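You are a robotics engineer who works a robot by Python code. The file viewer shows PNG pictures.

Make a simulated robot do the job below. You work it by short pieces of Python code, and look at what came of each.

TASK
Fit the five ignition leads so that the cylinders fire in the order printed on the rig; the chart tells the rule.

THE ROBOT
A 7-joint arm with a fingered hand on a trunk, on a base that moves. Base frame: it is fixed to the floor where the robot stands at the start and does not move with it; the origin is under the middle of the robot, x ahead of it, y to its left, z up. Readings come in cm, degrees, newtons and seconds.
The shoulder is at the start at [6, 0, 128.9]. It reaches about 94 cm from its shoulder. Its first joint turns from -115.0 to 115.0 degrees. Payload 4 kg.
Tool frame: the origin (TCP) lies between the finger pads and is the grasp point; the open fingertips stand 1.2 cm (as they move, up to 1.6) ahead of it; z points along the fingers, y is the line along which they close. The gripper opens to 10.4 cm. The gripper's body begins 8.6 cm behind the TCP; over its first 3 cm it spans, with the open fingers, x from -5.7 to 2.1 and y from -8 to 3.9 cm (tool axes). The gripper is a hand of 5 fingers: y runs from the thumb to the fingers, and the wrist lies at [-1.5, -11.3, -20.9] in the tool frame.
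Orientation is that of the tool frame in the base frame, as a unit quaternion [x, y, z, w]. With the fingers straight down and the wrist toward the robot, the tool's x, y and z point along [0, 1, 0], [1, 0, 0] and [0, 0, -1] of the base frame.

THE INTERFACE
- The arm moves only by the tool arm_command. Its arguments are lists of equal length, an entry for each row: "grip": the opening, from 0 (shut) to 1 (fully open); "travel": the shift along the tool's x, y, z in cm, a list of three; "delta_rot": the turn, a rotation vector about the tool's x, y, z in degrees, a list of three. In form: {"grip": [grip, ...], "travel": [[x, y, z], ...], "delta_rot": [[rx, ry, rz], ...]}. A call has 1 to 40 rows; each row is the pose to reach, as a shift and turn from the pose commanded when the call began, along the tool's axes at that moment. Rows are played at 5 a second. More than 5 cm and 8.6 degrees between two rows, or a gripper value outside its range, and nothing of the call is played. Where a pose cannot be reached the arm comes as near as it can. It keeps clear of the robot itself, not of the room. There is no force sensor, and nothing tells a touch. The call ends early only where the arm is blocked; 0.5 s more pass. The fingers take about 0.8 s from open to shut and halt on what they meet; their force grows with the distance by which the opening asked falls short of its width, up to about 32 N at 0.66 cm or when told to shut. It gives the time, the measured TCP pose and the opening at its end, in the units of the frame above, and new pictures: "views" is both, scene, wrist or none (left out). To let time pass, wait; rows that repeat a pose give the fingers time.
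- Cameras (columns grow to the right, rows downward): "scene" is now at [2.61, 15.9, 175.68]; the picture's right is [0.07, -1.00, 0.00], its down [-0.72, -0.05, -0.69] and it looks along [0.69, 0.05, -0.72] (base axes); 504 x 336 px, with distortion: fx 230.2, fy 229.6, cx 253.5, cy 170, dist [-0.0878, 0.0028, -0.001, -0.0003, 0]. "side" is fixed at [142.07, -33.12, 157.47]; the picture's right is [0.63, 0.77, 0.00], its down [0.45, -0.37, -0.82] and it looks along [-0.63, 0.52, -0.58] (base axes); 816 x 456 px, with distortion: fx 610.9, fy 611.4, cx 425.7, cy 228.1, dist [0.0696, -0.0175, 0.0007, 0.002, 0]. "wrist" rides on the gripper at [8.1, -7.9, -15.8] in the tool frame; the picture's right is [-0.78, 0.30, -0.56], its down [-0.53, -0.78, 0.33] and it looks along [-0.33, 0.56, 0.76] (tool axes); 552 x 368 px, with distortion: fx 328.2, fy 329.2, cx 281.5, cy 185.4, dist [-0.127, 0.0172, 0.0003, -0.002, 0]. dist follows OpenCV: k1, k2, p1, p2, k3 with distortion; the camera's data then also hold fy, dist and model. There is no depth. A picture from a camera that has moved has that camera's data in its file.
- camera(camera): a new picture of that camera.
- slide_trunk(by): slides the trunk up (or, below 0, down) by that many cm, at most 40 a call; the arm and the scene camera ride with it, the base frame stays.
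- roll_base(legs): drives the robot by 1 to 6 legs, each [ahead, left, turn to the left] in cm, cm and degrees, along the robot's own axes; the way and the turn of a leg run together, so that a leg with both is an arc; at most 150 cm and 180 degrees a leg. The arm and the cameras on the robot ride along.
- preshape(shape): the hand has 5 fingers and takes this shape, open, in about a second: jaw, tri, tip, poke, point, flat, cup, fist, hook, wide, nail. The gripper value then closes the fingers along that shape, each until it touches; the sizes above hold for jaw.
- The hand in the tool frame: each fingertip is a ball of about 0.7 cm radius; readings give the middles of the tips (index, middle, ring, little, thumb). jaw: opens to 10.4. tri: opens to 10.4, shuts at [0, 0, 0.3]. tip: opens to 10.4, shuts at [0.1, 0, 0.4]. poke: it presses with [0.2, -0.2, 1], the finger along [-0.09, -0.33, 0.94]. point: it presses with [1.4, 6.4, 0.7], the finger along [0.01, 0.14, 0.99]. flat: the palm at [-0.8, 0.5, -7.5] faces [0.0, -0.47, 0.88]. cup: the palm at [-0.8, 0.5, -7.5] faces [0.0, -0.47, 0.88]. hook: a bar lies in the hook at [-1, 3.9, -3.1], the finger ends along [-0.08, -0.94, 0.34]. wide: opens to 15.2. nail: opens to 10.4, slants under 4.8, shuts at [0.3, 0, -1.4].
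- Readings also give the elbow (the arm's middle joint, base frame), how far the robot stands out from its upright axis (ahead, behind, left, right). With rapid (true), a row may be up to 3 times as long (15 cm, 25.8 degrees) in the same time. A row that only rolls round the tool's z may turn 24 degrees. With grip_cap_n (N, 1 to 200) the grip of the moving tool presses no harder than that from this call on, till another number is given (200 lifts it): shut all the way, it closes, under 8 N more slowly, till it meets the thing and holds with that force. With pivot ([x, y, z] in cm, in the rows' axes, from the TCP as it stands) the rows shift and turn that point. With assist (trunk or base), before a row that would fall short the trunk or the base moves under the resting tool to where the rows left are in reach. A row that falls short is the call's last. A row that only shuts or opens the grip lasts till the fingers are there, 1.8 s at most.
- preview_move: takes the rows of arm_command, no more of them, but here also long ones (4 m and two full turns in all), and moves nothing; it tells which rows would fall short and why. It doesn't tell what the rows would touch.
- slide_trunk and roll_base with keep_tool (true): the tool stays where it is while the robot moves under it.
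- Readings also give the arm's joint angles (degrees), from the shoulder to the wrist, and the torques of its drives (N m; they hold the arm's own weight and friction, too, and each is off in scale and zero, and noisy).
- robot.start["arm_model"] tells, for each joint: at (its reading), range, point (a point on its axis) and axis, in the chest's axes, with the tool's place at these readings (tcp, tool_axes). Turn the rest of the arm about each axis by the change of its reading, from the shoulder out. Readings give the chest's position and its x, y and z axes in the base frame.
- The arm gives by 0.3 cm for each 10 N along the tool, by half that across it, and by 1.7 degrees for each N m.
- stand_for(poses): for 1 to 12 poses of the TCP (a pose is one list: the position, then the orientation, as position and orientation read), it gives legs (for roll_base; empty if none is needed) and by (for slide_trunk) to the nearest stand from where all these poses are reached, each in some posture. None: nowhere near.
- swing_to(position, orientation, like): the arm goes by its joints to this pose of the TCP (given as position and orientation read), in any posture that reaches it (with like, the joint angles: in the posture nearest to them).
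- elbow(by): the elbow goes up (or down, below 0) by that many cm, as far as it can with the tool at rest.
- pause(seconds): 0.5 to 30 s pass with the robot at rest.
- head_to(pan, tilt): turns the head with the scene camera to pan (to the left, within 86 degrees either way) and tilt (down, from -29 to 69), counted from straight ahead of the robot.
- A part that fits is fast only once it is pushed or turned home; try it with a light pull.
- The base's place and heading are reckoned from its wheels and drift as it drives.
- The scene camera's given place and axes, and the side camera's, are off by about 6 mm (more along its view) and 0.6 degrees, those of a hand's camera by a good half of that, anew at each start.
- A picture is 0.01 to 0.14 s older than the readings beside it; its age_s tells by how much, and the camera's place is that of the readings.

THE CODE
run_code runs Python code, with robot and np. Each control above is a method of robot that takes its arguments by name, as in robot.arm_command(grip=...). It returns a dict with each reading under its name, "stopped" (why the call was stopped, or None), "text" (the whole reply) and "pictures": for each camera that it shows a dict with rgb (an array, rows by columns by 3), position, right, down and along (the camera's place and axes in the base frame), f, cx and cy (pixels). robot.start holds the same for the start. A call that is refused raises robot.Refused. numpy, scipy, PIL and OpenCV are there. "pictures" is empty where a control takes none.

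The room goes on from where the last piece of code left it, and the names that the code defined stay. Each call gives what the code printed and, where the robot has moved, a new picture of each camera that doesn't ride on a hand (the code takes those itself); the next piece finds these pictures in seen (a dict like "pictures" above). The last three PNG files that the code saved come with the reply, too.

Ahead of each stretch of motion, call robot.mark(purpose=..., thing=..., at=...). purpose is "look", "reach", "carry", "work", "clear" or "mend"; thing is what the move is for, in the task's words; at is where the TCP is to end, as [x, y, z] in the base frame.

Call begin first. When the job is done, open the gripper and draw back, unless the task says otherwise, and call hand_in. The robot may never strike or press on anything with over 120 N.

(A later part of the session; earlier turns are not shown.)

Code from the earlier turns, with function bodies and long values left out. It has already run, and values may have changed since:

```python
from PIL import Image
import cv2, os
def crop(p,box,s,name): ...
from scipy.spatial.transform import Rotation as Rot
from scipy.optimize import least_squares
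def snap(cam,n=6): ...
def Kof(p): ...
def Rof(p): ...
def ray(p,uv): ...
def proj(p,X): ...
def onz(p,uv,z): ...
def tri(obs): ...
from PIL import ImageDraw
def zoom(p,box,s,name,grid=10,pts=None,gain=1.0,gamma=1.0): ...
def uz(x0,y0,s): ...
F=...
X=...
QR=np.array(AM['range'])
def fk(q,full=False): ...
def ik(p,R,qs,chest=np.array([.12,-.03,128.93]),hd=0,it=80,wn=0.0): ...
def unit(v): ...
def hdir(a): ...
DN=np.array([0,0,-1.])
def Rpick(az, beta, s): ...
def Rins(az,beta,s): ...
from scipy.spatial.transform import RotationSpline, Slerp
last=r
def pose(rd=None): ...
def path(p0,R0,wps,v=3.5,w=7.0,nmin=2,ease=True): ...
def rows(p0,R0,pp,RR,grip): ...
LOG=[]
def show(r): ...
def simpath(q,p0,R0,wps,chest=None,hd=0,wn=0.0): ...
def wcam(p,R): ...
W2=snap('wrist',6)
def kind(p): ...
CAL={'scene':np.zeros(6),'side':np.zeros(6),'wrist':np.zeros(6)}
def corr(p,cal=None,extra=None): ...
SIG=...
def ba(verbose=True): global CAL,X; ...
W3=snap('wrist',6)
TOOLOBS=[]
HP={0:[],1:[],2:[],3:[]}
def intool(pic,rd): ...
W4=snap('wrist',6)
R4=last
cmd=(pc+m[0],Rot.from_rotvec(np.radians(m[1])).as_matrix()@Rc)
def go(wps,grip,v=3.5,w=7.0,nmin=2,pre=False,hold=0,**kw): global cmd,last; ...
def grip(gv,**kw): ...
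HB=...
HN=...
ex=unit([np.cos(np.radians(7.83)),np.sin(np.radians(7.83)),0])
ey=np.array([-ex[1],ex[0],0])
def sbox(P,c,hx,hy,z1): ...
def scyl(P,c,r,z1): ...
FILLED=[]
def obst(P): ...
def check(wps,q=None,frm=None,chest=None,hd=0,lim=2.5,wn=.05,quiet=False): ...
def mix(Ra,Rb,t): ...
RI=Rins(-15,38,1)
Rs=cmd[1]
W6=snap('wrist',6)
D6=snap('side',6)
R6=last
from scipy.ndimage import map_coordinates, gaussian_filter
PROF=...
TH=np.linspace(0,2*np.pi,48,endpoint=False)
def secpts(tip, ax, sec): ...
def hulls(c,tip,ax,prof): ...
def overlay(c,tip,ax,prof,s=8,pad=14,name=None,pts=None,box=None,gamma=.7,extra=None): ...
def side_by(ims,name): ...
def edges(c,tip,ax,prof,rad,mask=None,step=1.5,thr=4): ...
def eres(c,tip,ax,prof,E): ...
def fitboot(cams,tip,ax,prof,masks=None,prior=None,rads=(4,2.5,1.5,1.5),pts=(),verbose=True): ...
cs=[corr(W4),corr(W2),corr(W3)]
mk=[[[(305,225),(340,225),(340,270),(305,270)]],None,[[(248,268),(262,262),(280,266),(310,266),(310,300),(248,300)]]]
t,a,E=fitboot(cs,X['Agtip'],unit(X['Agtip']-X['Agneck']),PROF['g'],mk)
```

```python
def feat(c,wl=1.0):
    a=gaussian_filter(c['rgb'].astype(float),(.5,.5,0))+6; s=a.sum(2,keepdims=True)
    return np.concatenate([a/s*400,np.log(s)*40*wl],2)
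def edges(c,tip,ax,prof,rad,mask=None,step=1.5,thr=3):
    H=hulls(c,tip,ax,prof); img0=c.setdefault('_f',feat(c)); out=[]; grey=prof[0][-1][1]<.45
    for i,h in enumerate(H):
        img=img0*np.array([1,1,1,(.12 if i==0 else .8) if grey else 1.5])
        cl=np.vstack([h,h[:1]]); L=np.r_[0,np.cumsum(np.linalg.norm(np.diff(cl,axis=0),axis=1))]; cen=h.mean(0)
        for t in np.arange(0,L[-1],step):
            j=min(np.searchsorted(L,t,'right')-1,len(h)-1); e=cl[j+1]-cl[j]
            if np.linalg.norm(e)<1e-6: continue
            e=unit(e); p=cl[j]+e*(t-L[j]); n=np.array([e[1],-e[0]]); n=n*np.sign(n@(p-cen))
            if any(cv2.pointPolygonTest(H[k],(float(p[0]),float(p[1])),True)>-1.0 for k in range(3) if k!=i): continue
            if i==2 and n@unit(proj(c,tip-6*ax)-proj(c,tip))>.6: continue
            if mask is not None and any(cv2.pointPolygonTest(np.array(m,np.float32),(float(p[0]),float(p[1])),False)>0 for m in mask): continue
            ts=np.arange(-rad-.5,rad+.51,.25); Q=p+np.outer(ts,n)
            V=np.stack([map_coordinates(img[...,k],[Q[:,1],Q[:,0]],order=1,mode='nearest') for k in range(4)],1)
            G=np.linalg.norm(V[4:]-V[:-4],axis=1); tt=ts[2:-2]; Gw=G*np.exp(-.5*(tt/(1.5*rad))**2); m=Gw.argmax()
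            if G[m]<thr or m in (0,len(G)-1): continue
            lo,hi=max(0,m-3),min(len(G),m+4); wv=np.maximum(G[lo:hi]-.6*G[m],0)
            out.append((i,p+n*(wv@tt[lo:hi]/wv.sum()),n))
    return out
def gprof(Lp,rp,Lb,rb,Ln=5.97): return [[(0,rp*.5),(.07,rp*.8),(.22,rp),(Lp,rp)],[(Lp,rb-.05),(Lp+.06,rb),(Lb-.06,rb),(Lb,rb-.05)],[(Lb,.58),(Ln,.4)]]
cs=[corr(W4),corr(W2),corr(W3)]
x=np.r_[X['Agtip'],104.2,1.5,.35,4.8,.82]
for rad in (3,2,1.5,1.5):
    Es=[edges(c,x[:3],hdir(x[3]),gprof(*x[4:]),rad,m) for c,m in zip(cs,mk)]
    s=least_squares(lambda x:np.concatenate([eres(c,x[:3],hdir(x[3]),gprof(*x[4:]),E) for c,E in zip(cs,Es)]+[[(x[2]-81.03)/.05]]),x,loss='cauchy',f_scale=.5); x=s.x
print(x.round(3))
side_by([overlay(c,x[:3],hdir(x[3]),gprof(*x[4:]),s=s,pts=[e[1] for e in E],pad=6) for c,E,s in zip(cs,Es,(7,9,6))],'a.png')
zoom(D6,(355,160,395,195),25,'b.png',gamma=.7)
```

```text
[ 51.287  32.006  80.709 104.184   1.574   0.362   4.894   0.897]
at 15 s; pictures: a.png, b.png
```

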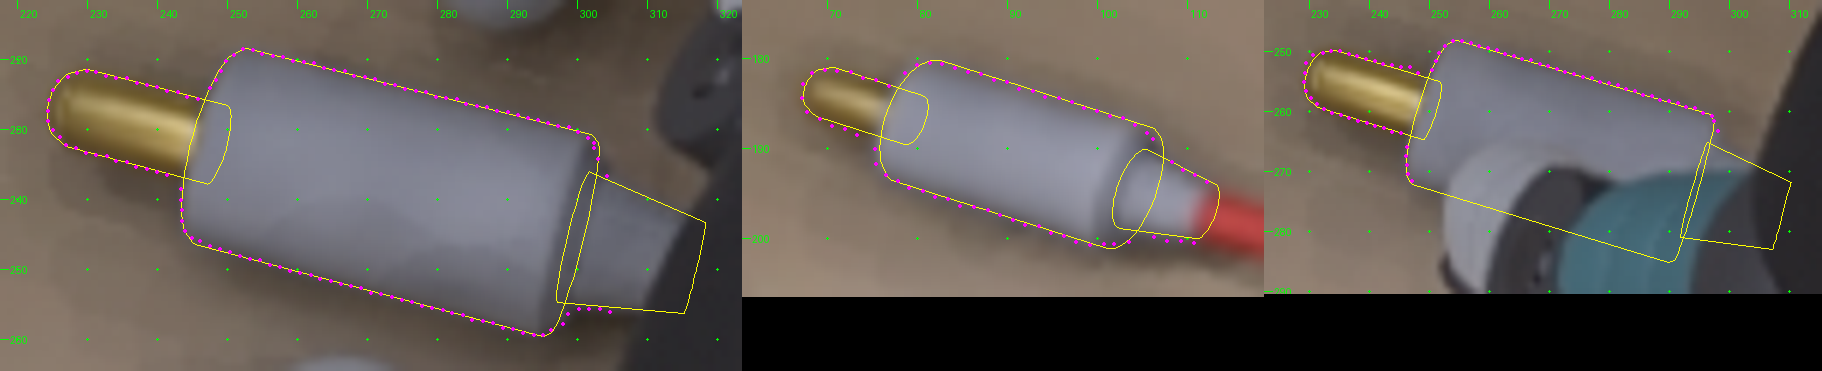

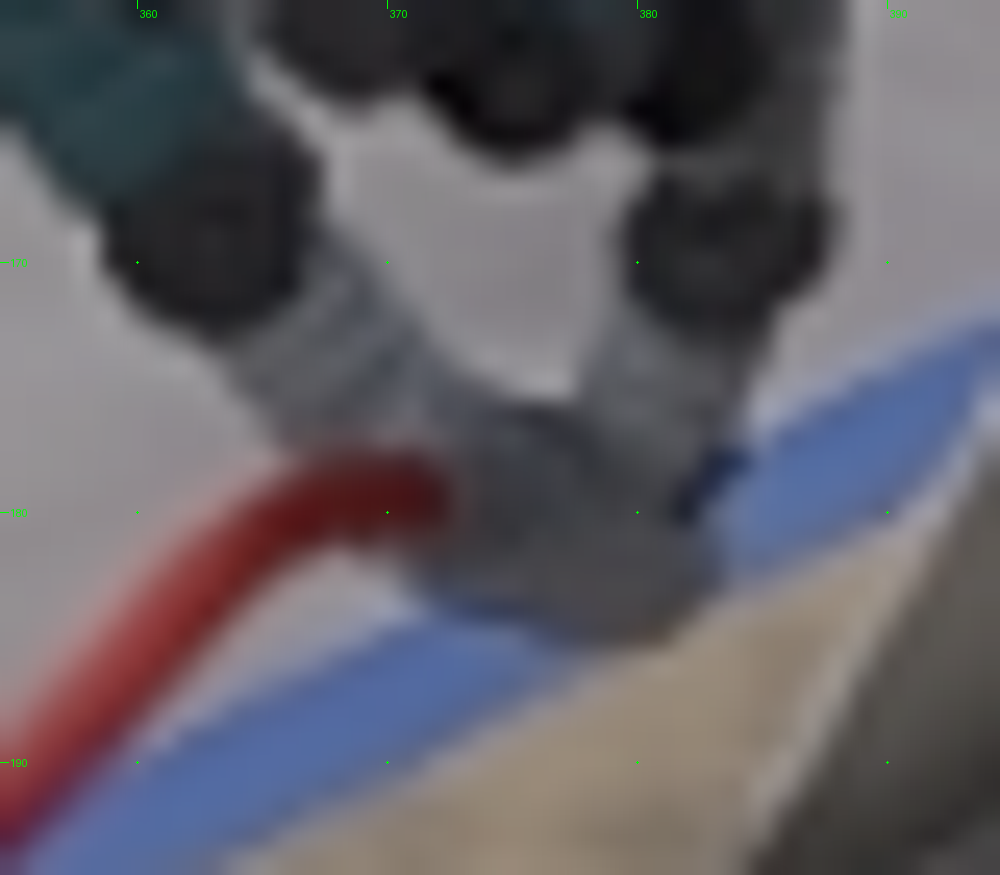

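```python
PROF['g']=gprof(1.55,.36,4.85,.885,5.95)
MW=[[(268,222),(276,208),(310,180),(360,170),(360,320),(262,275),(254,250),(260,235),(275,230),(300,238),(300,232),(285,232)]]
def tool(rd,t,a):
    p,R=pose(rd); tt=R.T@(t-p); aa=R.T@a; f=np.array(rd['fingertips']); m=(f[0]+f[4])/2; s=(tt-m)@aa
    print(' in tool: tip',tt.round(2),'ax',aa.round(3),'pitch',np.degrees(np.arctan2(aa[2],abs(aa[0]))).round(1),'yaw',np.degrees(np.arcsin(aa[1])).round(1),'pinch at s',s.round(2),'axis off pinch',(tt-s*aa-m).round(2),
      'dist idx,th',[np.linalg.norm(np.cross(f[k]-tt,aa)).round(2) for k in (0,4)])
    return tt,aa
p,R=pose(R6); a0=R@unit([.8,.15,.58]); t0=p+R@np.array([0,0,.6])+3.3*a0
cs=[corr(W6),corr(D6)]
MD=[[(355,160),(395,160),(395,181),(381,181),(378,176),(370,178),(370,184),(355,184)]]
t,a,E=fitboot(cs,t0,a0,PROF['g'],[MW,MD],pts=[(cs[1],5.95,np.array([371,179.5])),(cs[0],0,np.array([223.8,213.2]))],rads=(6,4,2.5,1.5,1.5))
tool(R6,t,a)
ft=[p+R@np.array(R6['fingertips'][k]) for k in (0,4)]
side_by([overlay(c,t,a,PROF['g'],s=s,pts=e,pad=10,extra=ft) for c,e,s in zip(cs,E,(8,20))],'a.png')
p,R=pose(R4); tool(R4,x[:3],hdir(x[3]))
```

```text
tip [55.79 27.1  95.69] ax [-0.469  0.722 -0.508] sd [0.06 0.01 0.05] [1.1 0.3] [(73, 0.19), (11, 0.36)]
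 in tool: tip [3.04 0.54 2.01] ax [0.926 0.104 0.363] pitch 21.4 yaw 6.0 pinch at s 3.31 axis off pinch [-0.27  0.18  0.63] dist idx,th [np.float64(1.01), np.float64(1.49)]
 in tool: tip [2.39 0.24 2.83] ax [ 0.79  -0.004  0.613] pitch 37.8 yaw -0.2 pinch at s 3.47 axis off pinch [-0.28  0.29  0.36] dist idx,th [np.float64(2.19), np.float64(2.76)]
at 15 s; pictures: a.png
```

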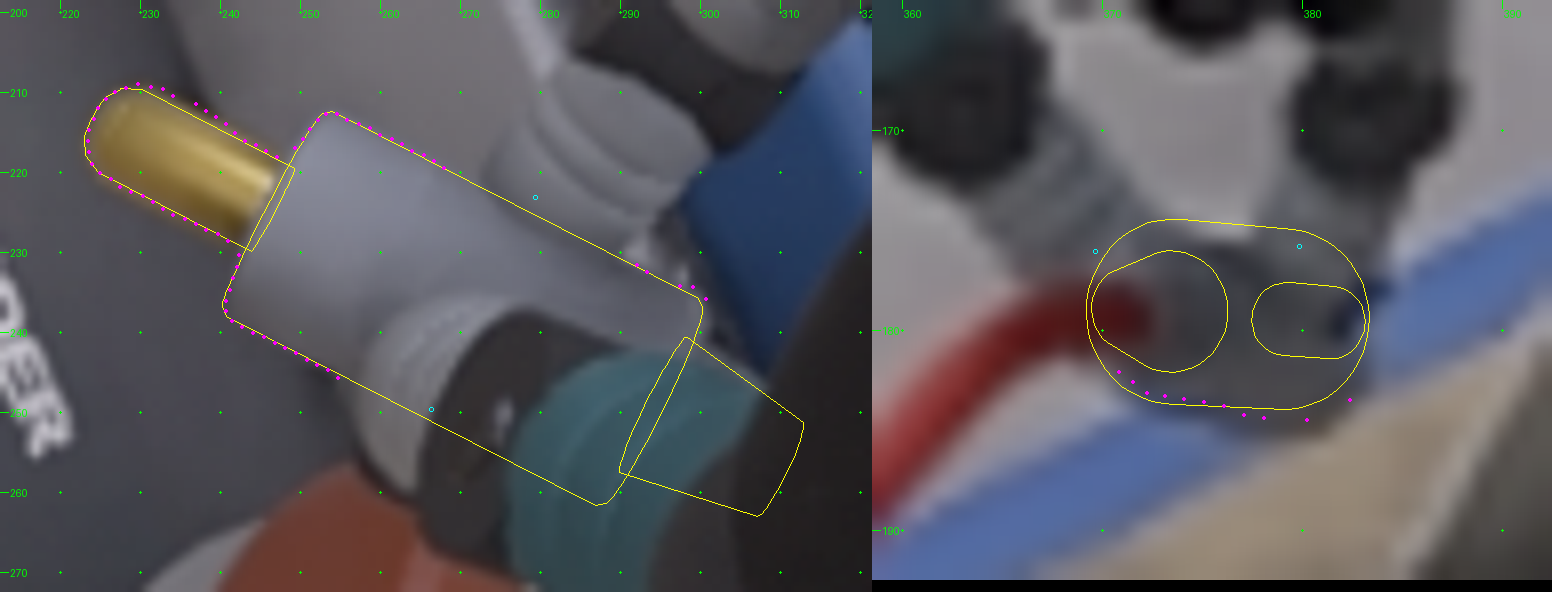

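```python
def aim(tt,aa,S,az,dn=DN):
    aa=unit(aa); dn=unit(dn); z=np.array([0,0,1.]); h=unit(z-(z@aa)*aa); hw=hdir(az); hw=unit(hw-(hw@dn)*dn)
    R=np.c_[dn,hw,np.cross(dn,hw)]@np.c_[aa,h,np.cross(aa,h)].T
    return np.array(S)-R@tt,R
tt=np.array([3.0,.55,2.15]); aa=unit([.91,.11,.40])
H=aim(tt,aa,X['t4']+[0,0,2.2],-15)
wps=[(H[0]+[-4,1,1.5],mix(cmd[1],H[1],.7)),H]
check(wps,lim=5)
go(wps,0,v=2.5,w=6)
W7=snap('wrist',6); D7=snap('side',6); R7=last
zoom(W7,(150,120,370,340),4.5,'a.png',grid=10,gamma=.8)
zoom(D7,(300,150,440,290),8,'b.png',grid=10,gamma=.8)
```

```text
11 rows q [-49.  76. -38.  94.  -5. -50. -39.] err 0.0 margin 48 elbow [ 28.  26. 137.] {'t4': (4.8, 'itip', 10)}
t 21.4 pos [67.98, 21.3, 99.31] w 0.0 stopped None 
 q [-53.6, 79.6, -44.7, 93.9, -4.4, -51.1, -31.0] tq [0.4, -14.57, -5.52, -1.12, 0.48, -0.63, 0.04] 
 tips [0.32, -0.5, 0.12] [-0.75, -0.1, 0.05] elbow [26.3, 27.73, 135.27] chest [0.26, 0.25, 128.96]
 err [-0.    0.24 -0.04] [-0.06  0.12  0.1 ]
at 23 s; pictures: scene, side, a.png, b.png
```

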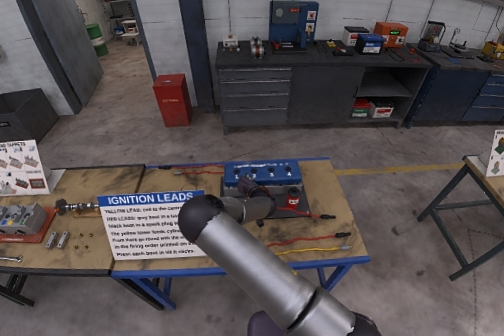

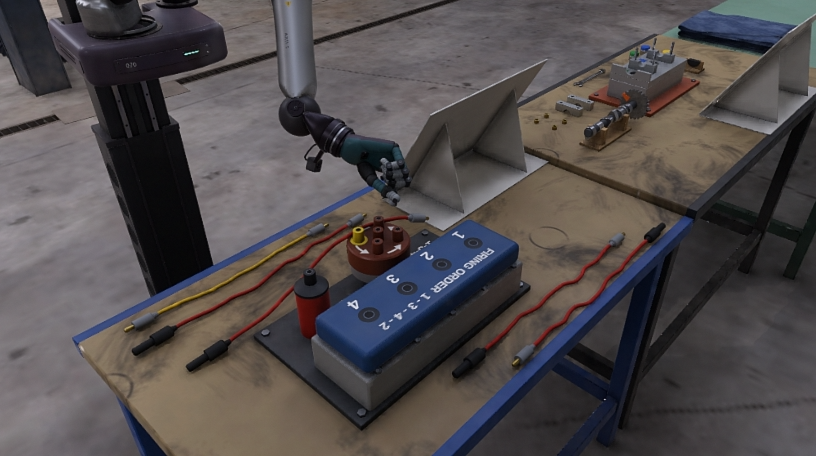

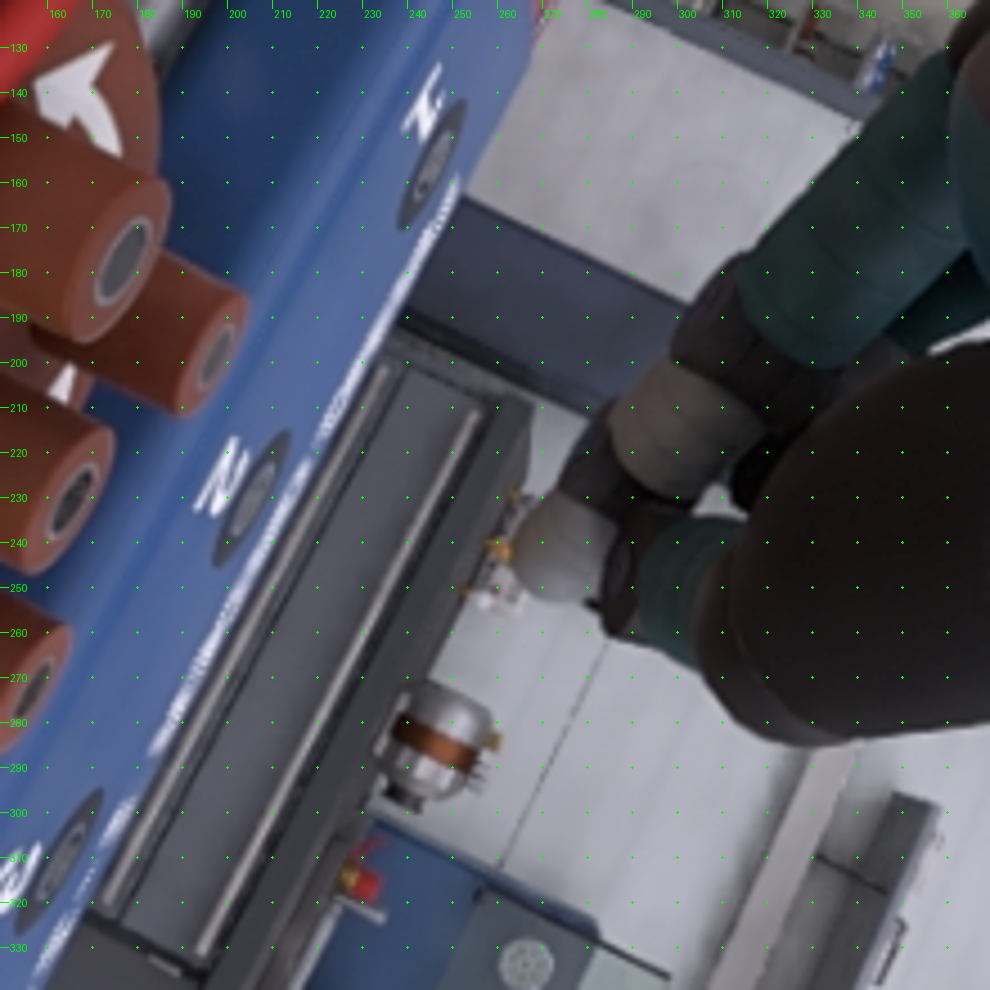

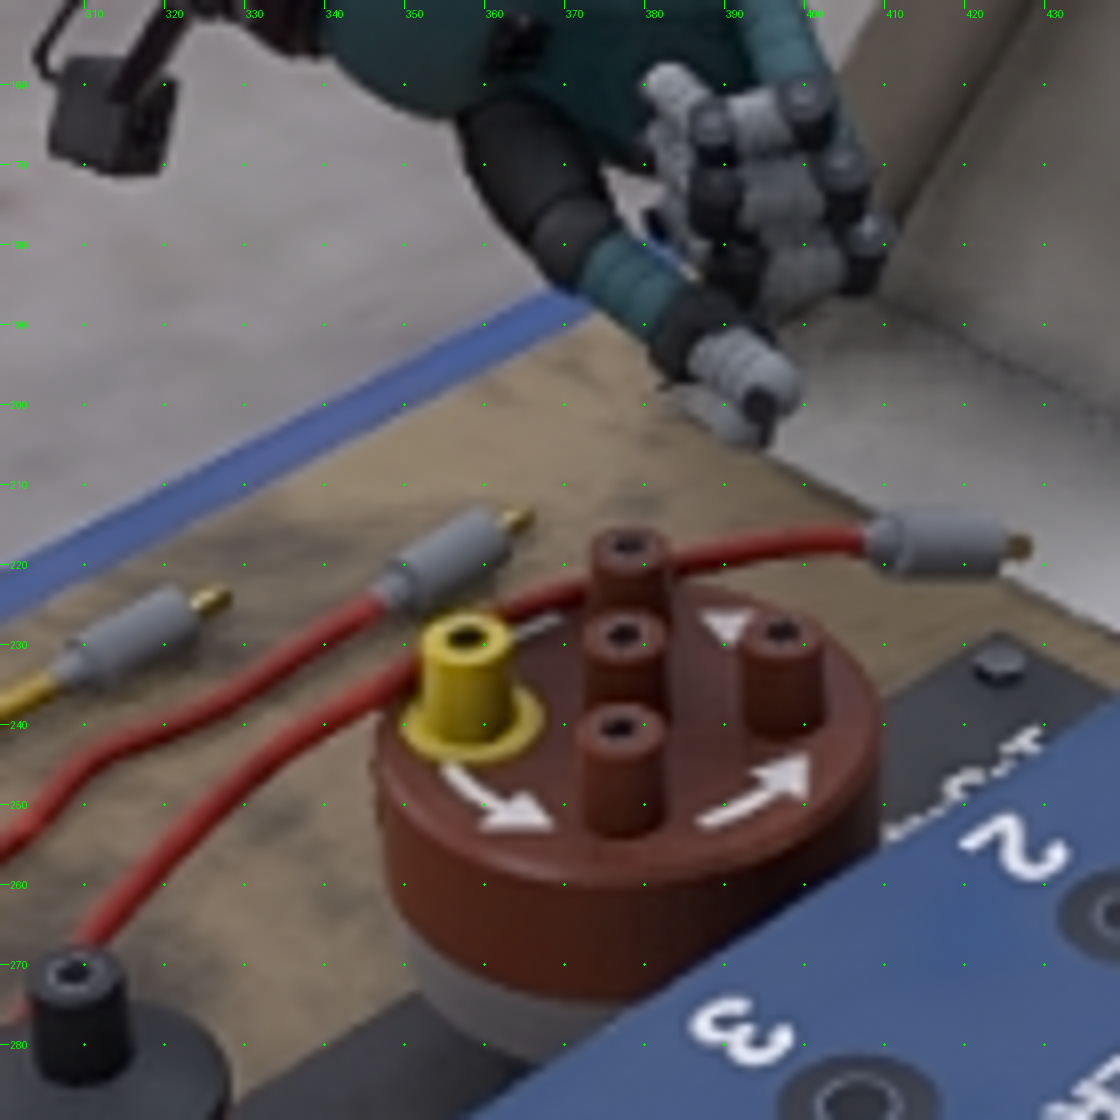

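```python
S7=snap('scene',6); W7=snap('wrist',4); D7=snap('side',4)
print(robot.camera(camera='side')['text'])
zoom(W7,(0,0,552,368),2.6,'a.png',grid=20,gamma=.8)
zoom(S7,(190,160,360,270),8,'b.png',grid=10,gamma=.7)
zoom(D7,(110,190,450,400),4,'c.png',grid=10,gamma=.8)
```

```text
taken
at 27 s; pictures: a.png, b.png, c.png
```

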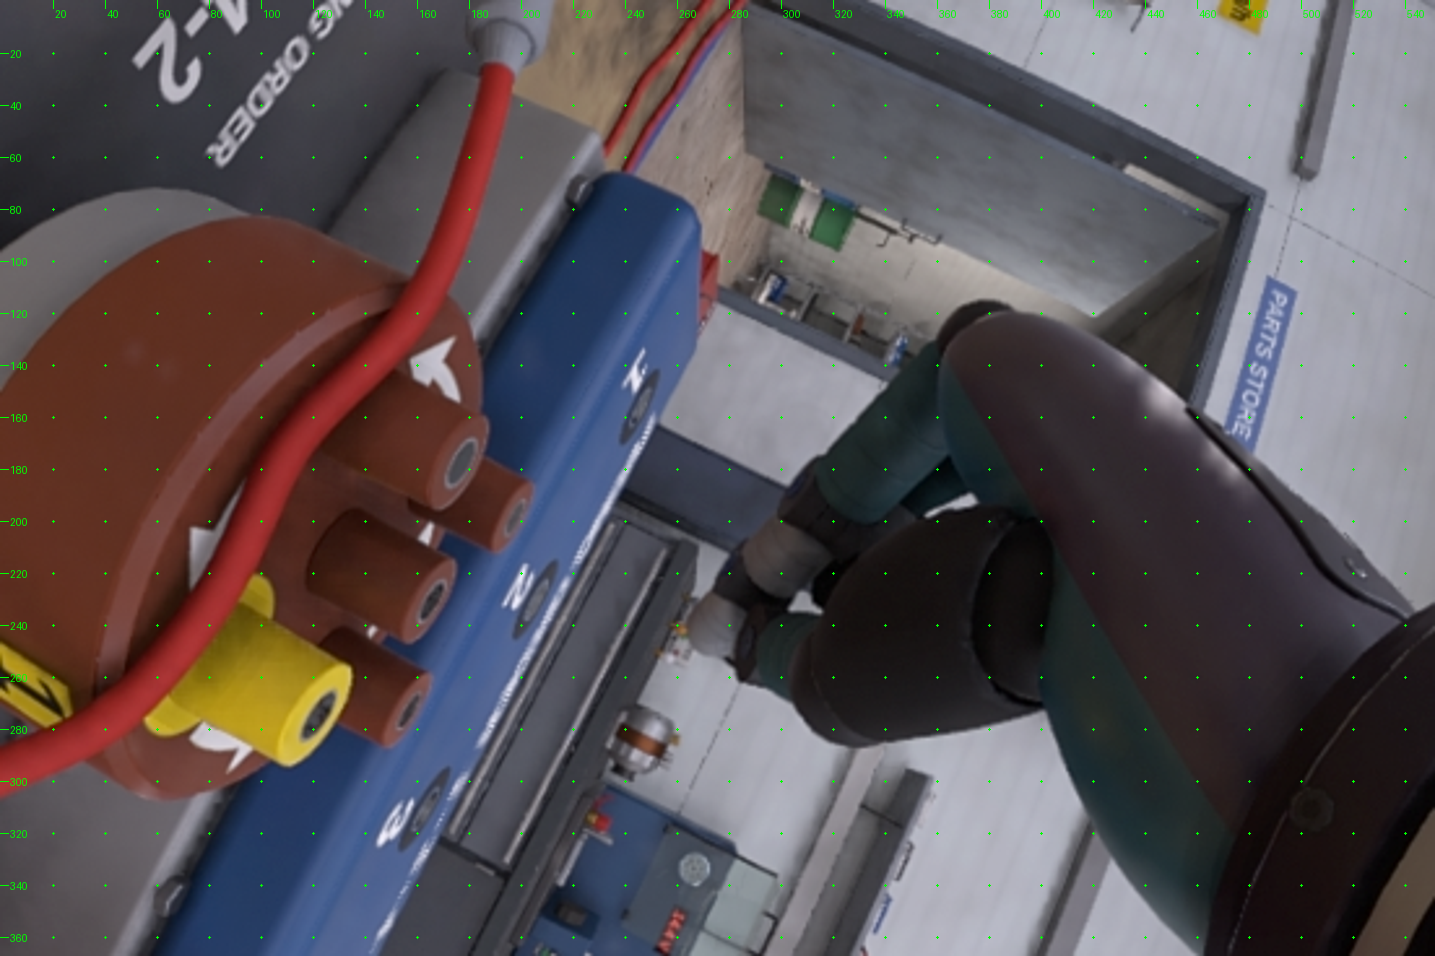

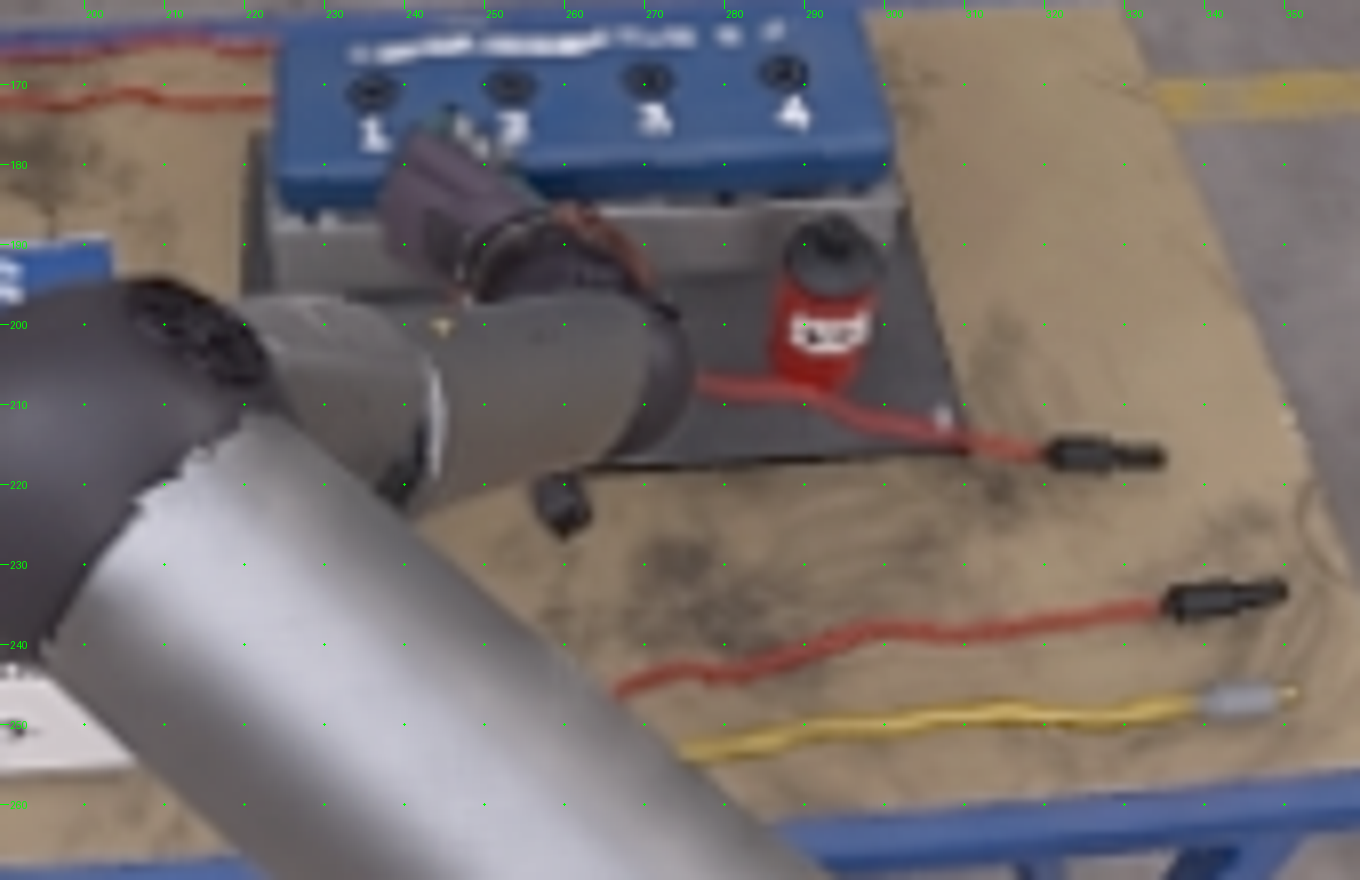

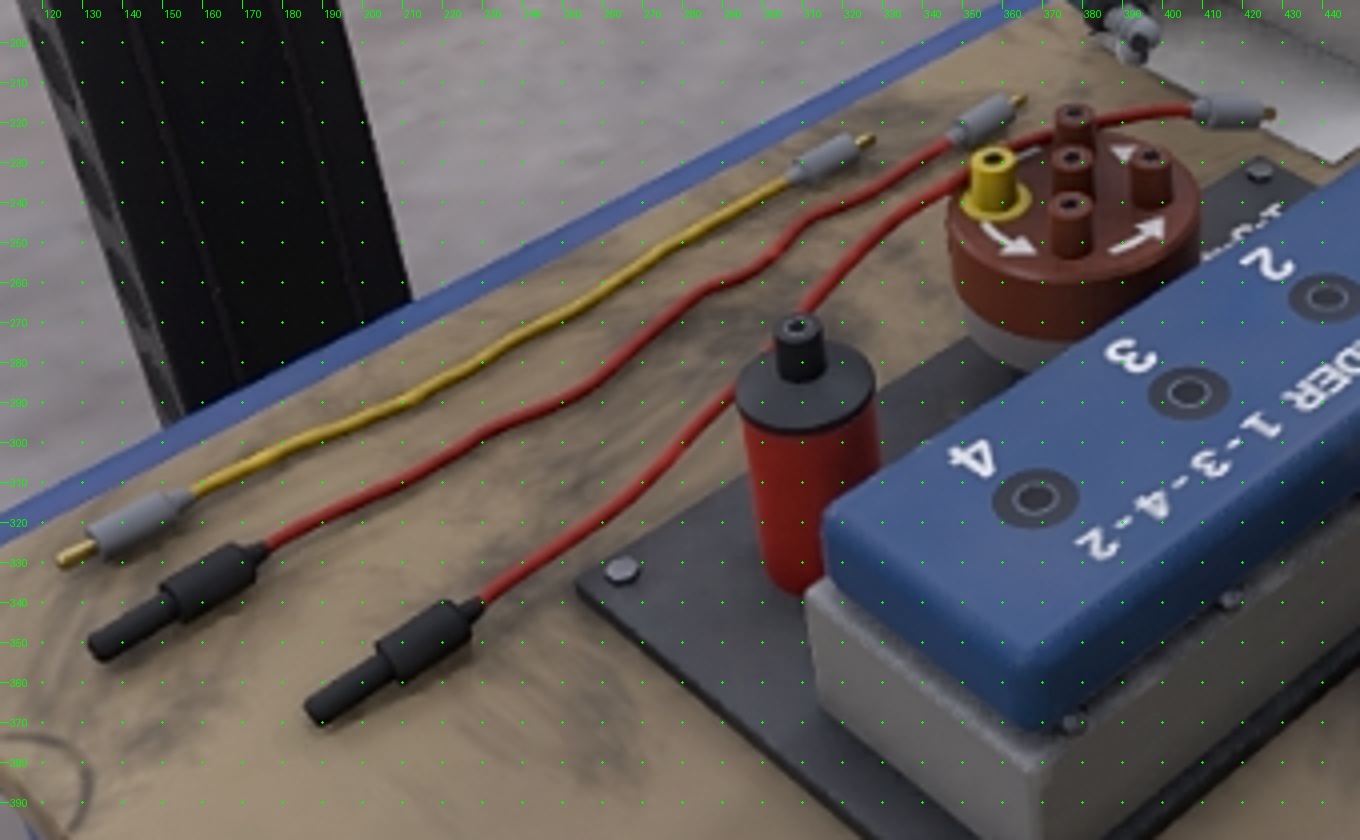

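```python
zoom(W7,(100,130,270,340),6,'a.png',grid=10,gamma=.8)
zoom(W7,(160,0,230,50),12,'b.png',grid=10,gamma=.8)
ims=[zoom(D7,(395,200,435,235),20,None,gamma=.7),zoom(W7,(160,0,230,50),12,None,gamma=.8)]
side_by(ims,'b.png')
```

```text
at 27 s; pictures: a.png, b.png
```

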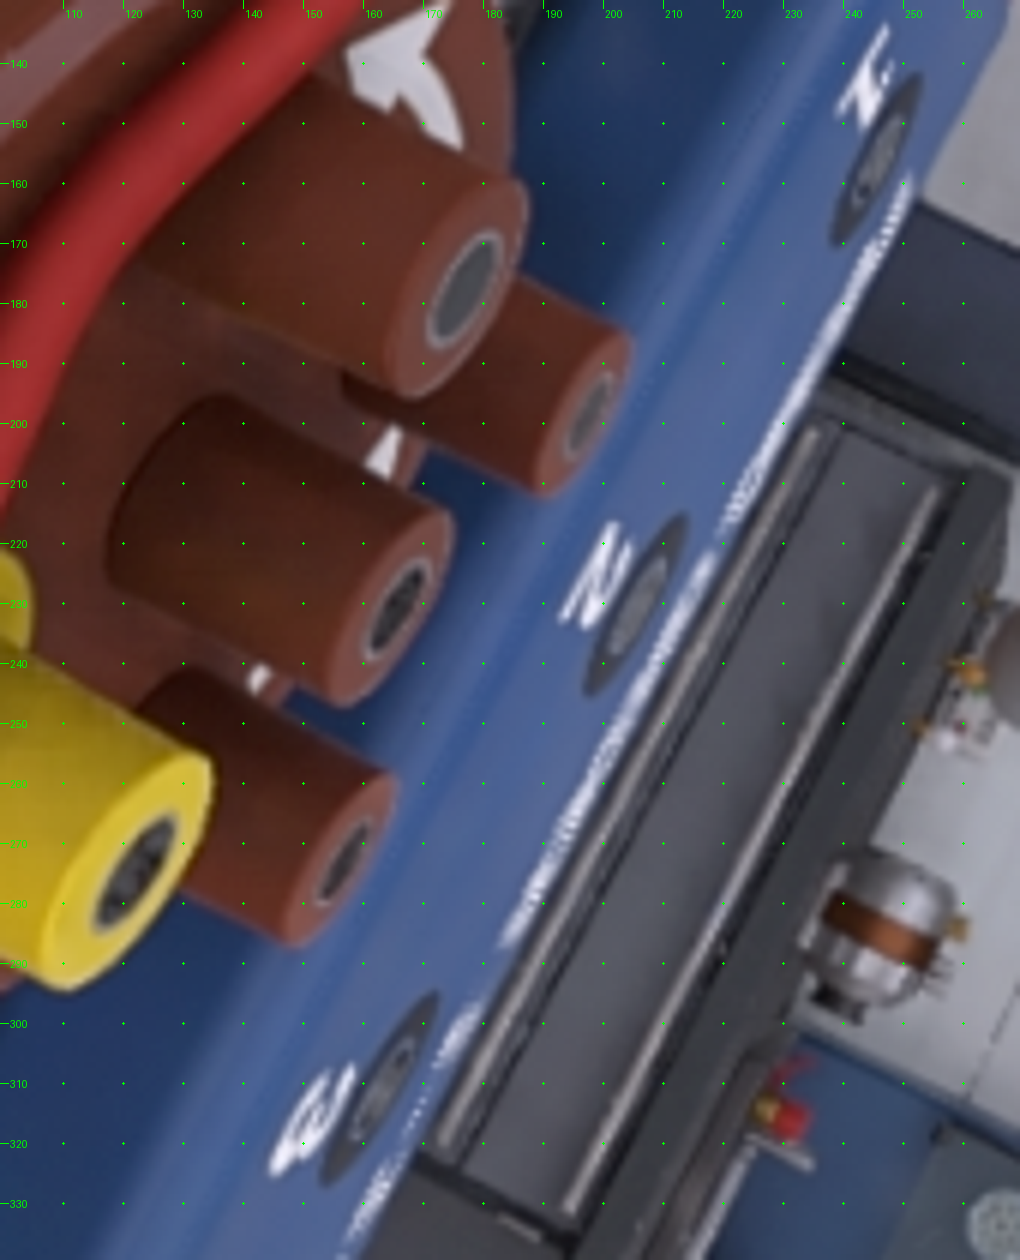

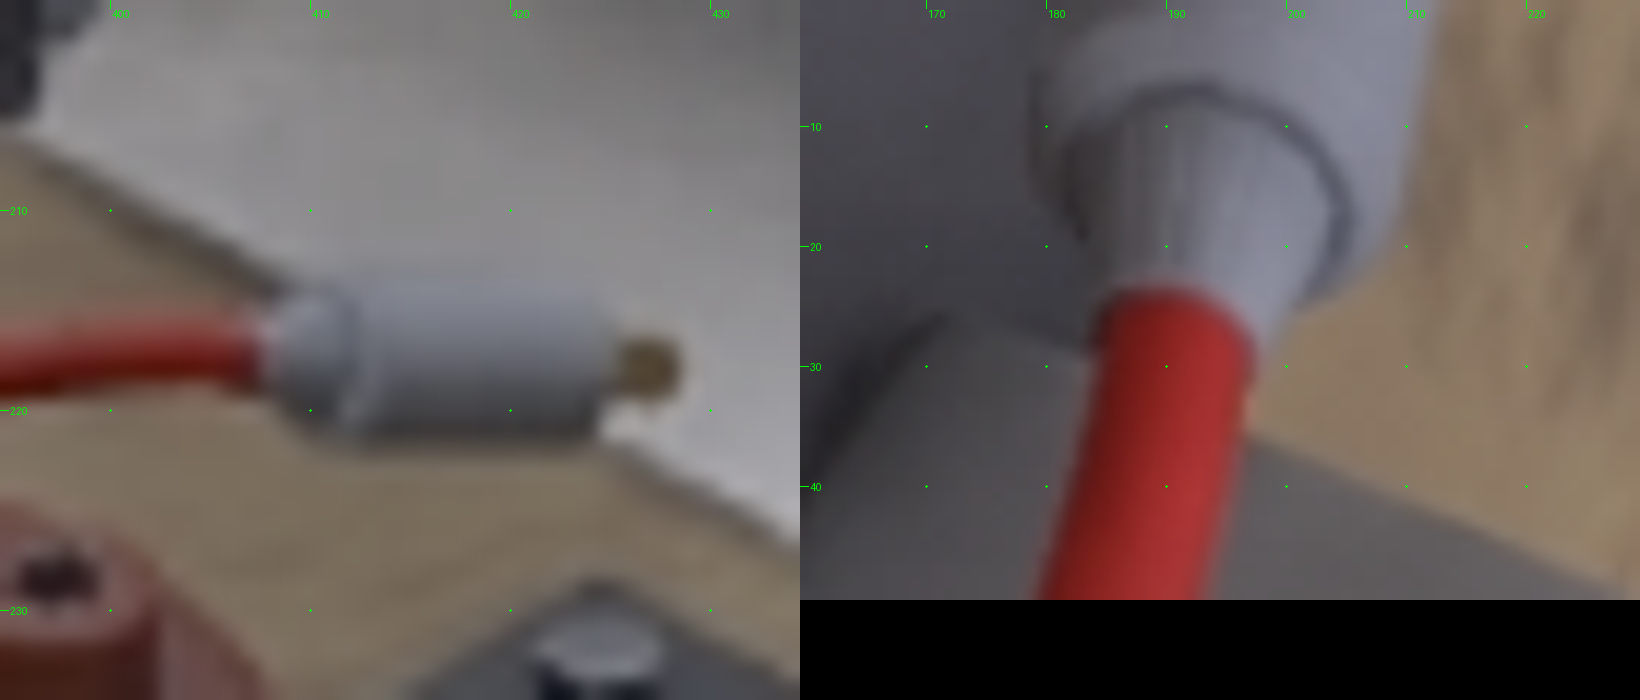

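```python
w7=uz(100,130,6)
for k,uv in dict(t2=(464,289),t4=(589,414),tC=(397,608),tY=(135,873),t3=(344,862),w1=(876,160),w2=(636,605),w3=(379,1089)).items(): F[k].append((W7,w7(*uv)))
F['Agtip'].append((W4,uz(190,150,6)(210,463)))
import inspect
src='''
def ba(verbose=True):
    global CAL,X,EX
    names=[k for k in F if len(F[k])>1]
    pics=[]
    for k in names:
        for p,uv in F[k]:
            if not any(p is a for a in pics): pics.append(p)
    wp=[p for p in pics if kind(p)=='wrist' or 'tool' in p]
    x0=np.r_[CAL['scene'],CAL['side'],CAL['wrist'],np.zeros(6*len(wp)),np.concatenate([tri([(corr(p),uv) for p,uv in F[k]])[0] for k in names])]
    grp=[(p,[i for i,k in enumerate(names) for a,uv in F[k] if a is p],np.array([uv for k in names for a,uv in F[k] if a is p])) for p in pics]
    def un(x):
        return {'scene':x[:6],'side':x[6:12],'wrist':x[12:18]},x[18:18+6*len(wp)].reshape(-1,6),x[18+6*len(wp):].reshape(-1,3)
    sx=np.array([[.07,.07,.07,.12,.12,.12] if kind(p)=='wrist' else [.07,.07,.07,.005,.005,.005] for p in wp])
    def res(x,det=False):
        cal,ex,XX=un(x); r=[cal[k]/SIG[k] for k in cal]+[(ex/sx).ravel()]
        for p,idx,uv in grp:
            e=next((ex[i] for i,a in enumerate(wp) if a is p),None)
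            d=proj(corr(p,cal,e),XX[idx])-uv; r.append(d.ravel()/.3)
            if det: print(kind(p),'rms',np.sqrt((d**2).mean()).round(2),None if e is None else e.round(2),{names[i]:v.round(1).tolist() for i,v in zip(idx,d) if np.abs(v).max()>.7})
        for p,Xw,uv,sg in TOOLOBS: r.append((proj(corr(p,cal),Xw)-uv)/sg)
        Xd=dict(zip(names,XX))
        for g in (['w1','w2','w3','w4'],['tY','t2','t3','t4','tC'],['boltNR','boltNL','boltFR'],[k for k in names if k in('Agtip','Agneck','Bgtip','Bgneck','Ytip_l','Yneck_l','Ytip_r','Yneck_r')]):
            z=np.array([Xd[k][2] for k in g]); r.append((z-z.mean())/(.06 if 'Agtip' in g else .01))
        r.append((Xd['w1']-2*Xd['w2']+Xd['w3'])/.02); r.append((Xd['w2']-2*Xd['w3']+Xd['w4'])/.02)
        r.append((Xd['tY']+Xd['t4']-2*Xd['tC'])/.02); r.append((Xd['t2']+Xd['t3']-2*Xd['tC'])/.02)
        a=Xd['t4']-Xd['tY'];b=Xd['t2']-Xd['t3']; r.append(np.array([-a[1]-b[0],a[0]-b[1]])/.02)
        return np.concatenate(r)
    s=least_squares(res,x0,loss='soft_l1',f_scale=2); CAL,ex_,XX=un(s.x); X=dict(zip(names,XX))
    C=np.linalg.inv(s.jac.T@s.jac); sd=np.sqrt(np.diag(C))
    if verbose:
        res(s.x,True); print({k:v.round(2) for k,v in CAL.items()}); print('wrist sd',sd[12:18].round(2))
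        for k,v,e in zip(names,XX,un(sd)[2]): print(k,v.round(2),e.round(2))
'''
exec(src)
tl={}
for i in HP:
    F['h%d'%i]=[(tl.setdefault(id(Dp),dict(intool(Dp,rd),tool=1)),uv) for Dp,rd,uv in HP[i]]
ba()
for p_,Xw,uv,sg in TOOLOBS: print((proj(corr(p_),Xw)-uv).round(1),end=' ')
cs=[corr(W7),corr(D7)]
nk,_=tri([(cs[0],np.array([190.5,28])),(cs[1],np.array([406.5,217.2]))]); print(nk,_)
d=ray(cs[1],(428.5,218)); 
t,a,E=fitboot(cs,nk+5.95*unit([.35,.9,-.2]),unit([.35,.9,-.2]),PROF['g'],pts=[(cs[1],0.1,np.array([427.6,218])),(cs[0],5.95,np.array([190.5,28]))],rads=(6,4,2,1.5))
side_by([overlay(c,t,a,PROF['g'],s=s,pts=e,pad=10) for c,e,s in zip(cs,E,(8,20))],'a.png')
```

```text
scene rms 0.16 None {}
side rms 0.17 None {'Ytip_r': [0.7, 0.1]}
wrist rms 0.14 [-0.03  0.01  0.05 -0.   -0.01 -0.08] {}
wrist rms 0.09 [-0.04  0.03  0.    0.    0.02 -0.02] {}
wrist rms 0.15 [ 0.02  0.01 -0.02 -0.01  0.01  0.06] {}
wrist rms 0.09 [-0.01  0.   -0.05  0.05 -0.    0.02] {}
wrist rms 0.03 [-0.02 -0.04  0.   -0.04  0.02 -0.01] {}
side rms 0.05 [-0.03  0.   -0.02 -0.    0.    0.  ] {}
side rms 0.1 [ 0.1  -0.03  0.02 -0.   -0.   -0.  ] {}
side rms 0.14 [-0.05  0.02 -0.    0.    0.    0.  ] {}
{'scene': array([ 0.21,  0.25,  0.64,  0.42,  0.01, -0.3 ]), 'side': array([ 0.45, -0.04, -0.48, -0.22, -0.08, -0.02]), 'wrist': array([-0.26,  0.43, -0.33,  0.05, -0.13, -0.09])}
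wrist sd [0.06 0.07 0.11 0.1  0.1  0.11]
w1 [79.52 29.88 92.44] [0.15 0.11 0.1 ]
w2 [80.66 21.46 92.44] [0.15 0.1  0.1 ]
w3 [81.81 13.05 92.44] [0.16 0.09 0.1 ]
w4 [82.95  4.64 92.44] [0.17 0.09 0.1 ]
coil [69.62  2.08 93.94] [0.14 0.09 0.12]
tY [64.26 15.44 93.49] [0.12 0.08 0.1 ]
tC [66.43 18.3  93.49] [0.12 0.08 0.1 ]
t2 [63.57 20.47 93.49] [0.12 0.08 0.1 ]
boltNR [65.1  -5.52 81.54] [0.15 0.09 0.14]
boltNL [59.77 34.92 81.54] [0.13 0.12 0.14]
Ytip_r [ 48.67 -23.79  81.04] [0.15 0.11 0.16]
Yneck_r [ 47.84 -17.92  80.97] [0.14 0.1  0.16]
Btip [ 55.09 -24.41  81.14] [0.15 0.11 0.16]
Bneck [ 53.6  -16.74  81.17] [0.14 0.1  0.16]
Atip [ 64.45 -21.42  81.14] [0.16 0.11 0.15]
Aneck [ 62.5  -13.81  81.15] [0.15 0.1  0.15]
Ytip_l [42.93 21.05 80.95] [0.1  0.1  0.16]
Yneck_l [43.75 15.14 81.  ] [0.11 0.09 0.16]
Bgtip [44.97 29.79 80.95] [0.1  0.11 0.16]
Bgneck [46.08 23.87 81.02] [0.11 0.11 0.16]
t4 [68.61 21.16 93.49] [0.13 0.09 0.1 ]
t3 [69.3  16.12 93.49] [0.13 0.08 0.1 ]
Agtip [51.08 32.08 80.96] [0.11 0.12 0.16]
Agneck [52.55 26.25 80.99] [0.12 0.12 0.16]
boltFR [89.82 -2.24 81.54] [0.18 0.11 0.14]
h0 [ -2.51  -2.54 -13.16] [0.1  0.27 0.19]
h1 [ -0.04  -2.64 -13.  ] [0.1  0.27 0.19]
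h2 [ -2.51   0.02 -11.57] [0.1  0.27 0.19]
h3 [ -0.07   0.05 -11.6 ] [0.1  0.27 0.19]
[3.6 1.5] [ 7.7 -2.7] [-1.9 -0.4] [ 1.4 -0.6] [ 0.8 -0. ] [1.3 3.9] [62.41653359 28.04448026 89.77750867] [array([ 0.1, -0. ]), array([-0.,  0.])]
tip [64.44 31.99 88.84] ax [ 0.518  0.811 -0.273] sd [0.04 0.05 0.04] [0.5 0.5] [(21, 0.61), (39, 0.47)]
at 27 s; pictures: a.png
```

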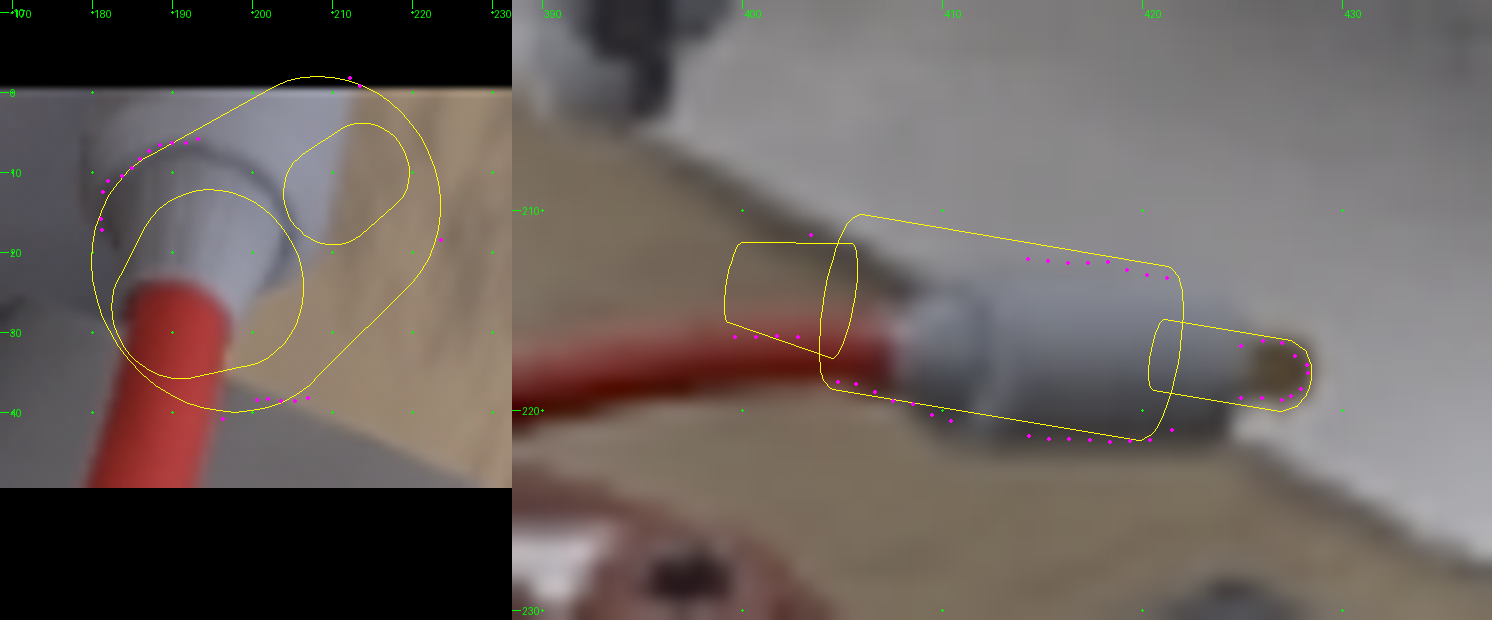

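```python
def atdist(c,uv,P0,L):
    d=ray(c,uv); o=c['position']-P0; b=o@d; q=b*b-o@o+L*L; q=np.sqrt(max(q,0)); return [c['position']+d*(-b+s*q) for s in (1,-1)]
t0=atdist(cs[1],(428.2,218),nk,5.9)[0]; print(t0)
t,a,E=fitboot(cs,t0,unit(t0-nk),PROF['g'],masks=[[[(150,-50),(260,-50),(260,2),(150,2)]],None],pts=[(cs[1],0.1,np.array([427.8,218])),(cs[0],5.95,np.array([190.5,28]))],rads=(2,1.5,1.5))
tA,aA=t,a
side_by([overlay(c,t,a,PROF['g'],s=s,pts=e,pad=10) for c,e,s in zip(cs,E,(8,20))],'a.png')
c2=[corr(W4),corr(W2),corr(W3)]
x=np.r_[X['Agtip'],104.2,1.5,.35,4.8,.85]
for rad in (3,2,1.5,1.5):
    Es=[edges(c,x[:3],hdir(x[3]),gprof(*x[4:]),rad,m) for c,m in zip(c2,mk)]
    s=least_squares(lambda x:np.concatenate([eres(c,x[:3],hdir(x[3]),gprof(*x[4:]),E) for c,E in zip(c2,Es)]+[[(x[2]-80.95)/.05]]),x,loss='cauchy',f_scale=.5); x=s.x
print(x.round(3)); tool(R4,x[:3],hdir(x[3]))
for rd in LOG: print(rd['t'],rd['gripper_width'],rd['fingertips'])
```

```text
[62.68100587 33.44371654 87.4135497 ]
tip [62.52 33.46 87.38] ax [ 0.026  0.912 -0.409] sd [0.06 0.04 0.03] [1.  0.3] [(35, 0.15), (42, 0.26)]
[ 51.218  32.123  80.684 104.059   1.571   0.362   4.882   0.897]
 in tool: tip [2.48 0.2  2.93] ax [ 0.79  -0.002  0.613] pitch 37.8 yaw -0.1 pinch at s 3.6 axis off pinch [-0.29  0.24  0.38] dist idx,th [np.float64(2.24), np.float64(2.72)]
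4.3 6.28 [[0.02, 3.79, 0.41], [-0.92, -0.39, -4.71], [-2.52, -0.7, -5.65], [-3.58, -0.85, -6.23], [-0.08, -3.86, 0.28]]
7.1 3.81 [[-0.02, 2.68, 0.4], [-0.92, -0.39, -4.71], [-2.51, -0.68, -5.53], [-3.64, -0.82, -6.25], [0.05, -2.71, 0.28]]
8.5 3.64 [[-0.04, 2.4, 0.39], [-0.92, -0.39, -4.71], [-2.51, -0.68, -5.53], [-3.53, -0.79, -6.23], [-0.1, -2.47, 0.3]]
10.6 1.13 [[0.08, 1.06, 0.29], [-0.78, -0.29, -5.28], [-2.48, -0.66, -6.05], [-3.51, -0.86, -6.69], [0.04, -1.18, 0.21]]
13.8 1.09 [[0.08, 1.06, 0.29], [-0.83, -0.33, -5.8], [-2.59, -0.35, -6.59], [-3.71, -0.64, -7.09], [0.41, -1.02, 0.07]]
21.4 0.0 [[0.32, -0.5, 0.12], [-0.84, -0.4, -4.68], [-2.41, -0.66, -5.54], [-3.62, -0.83, -6.21], [-0.75, -0.1, 0.05]]
at 27 s; pictures: a.png
```

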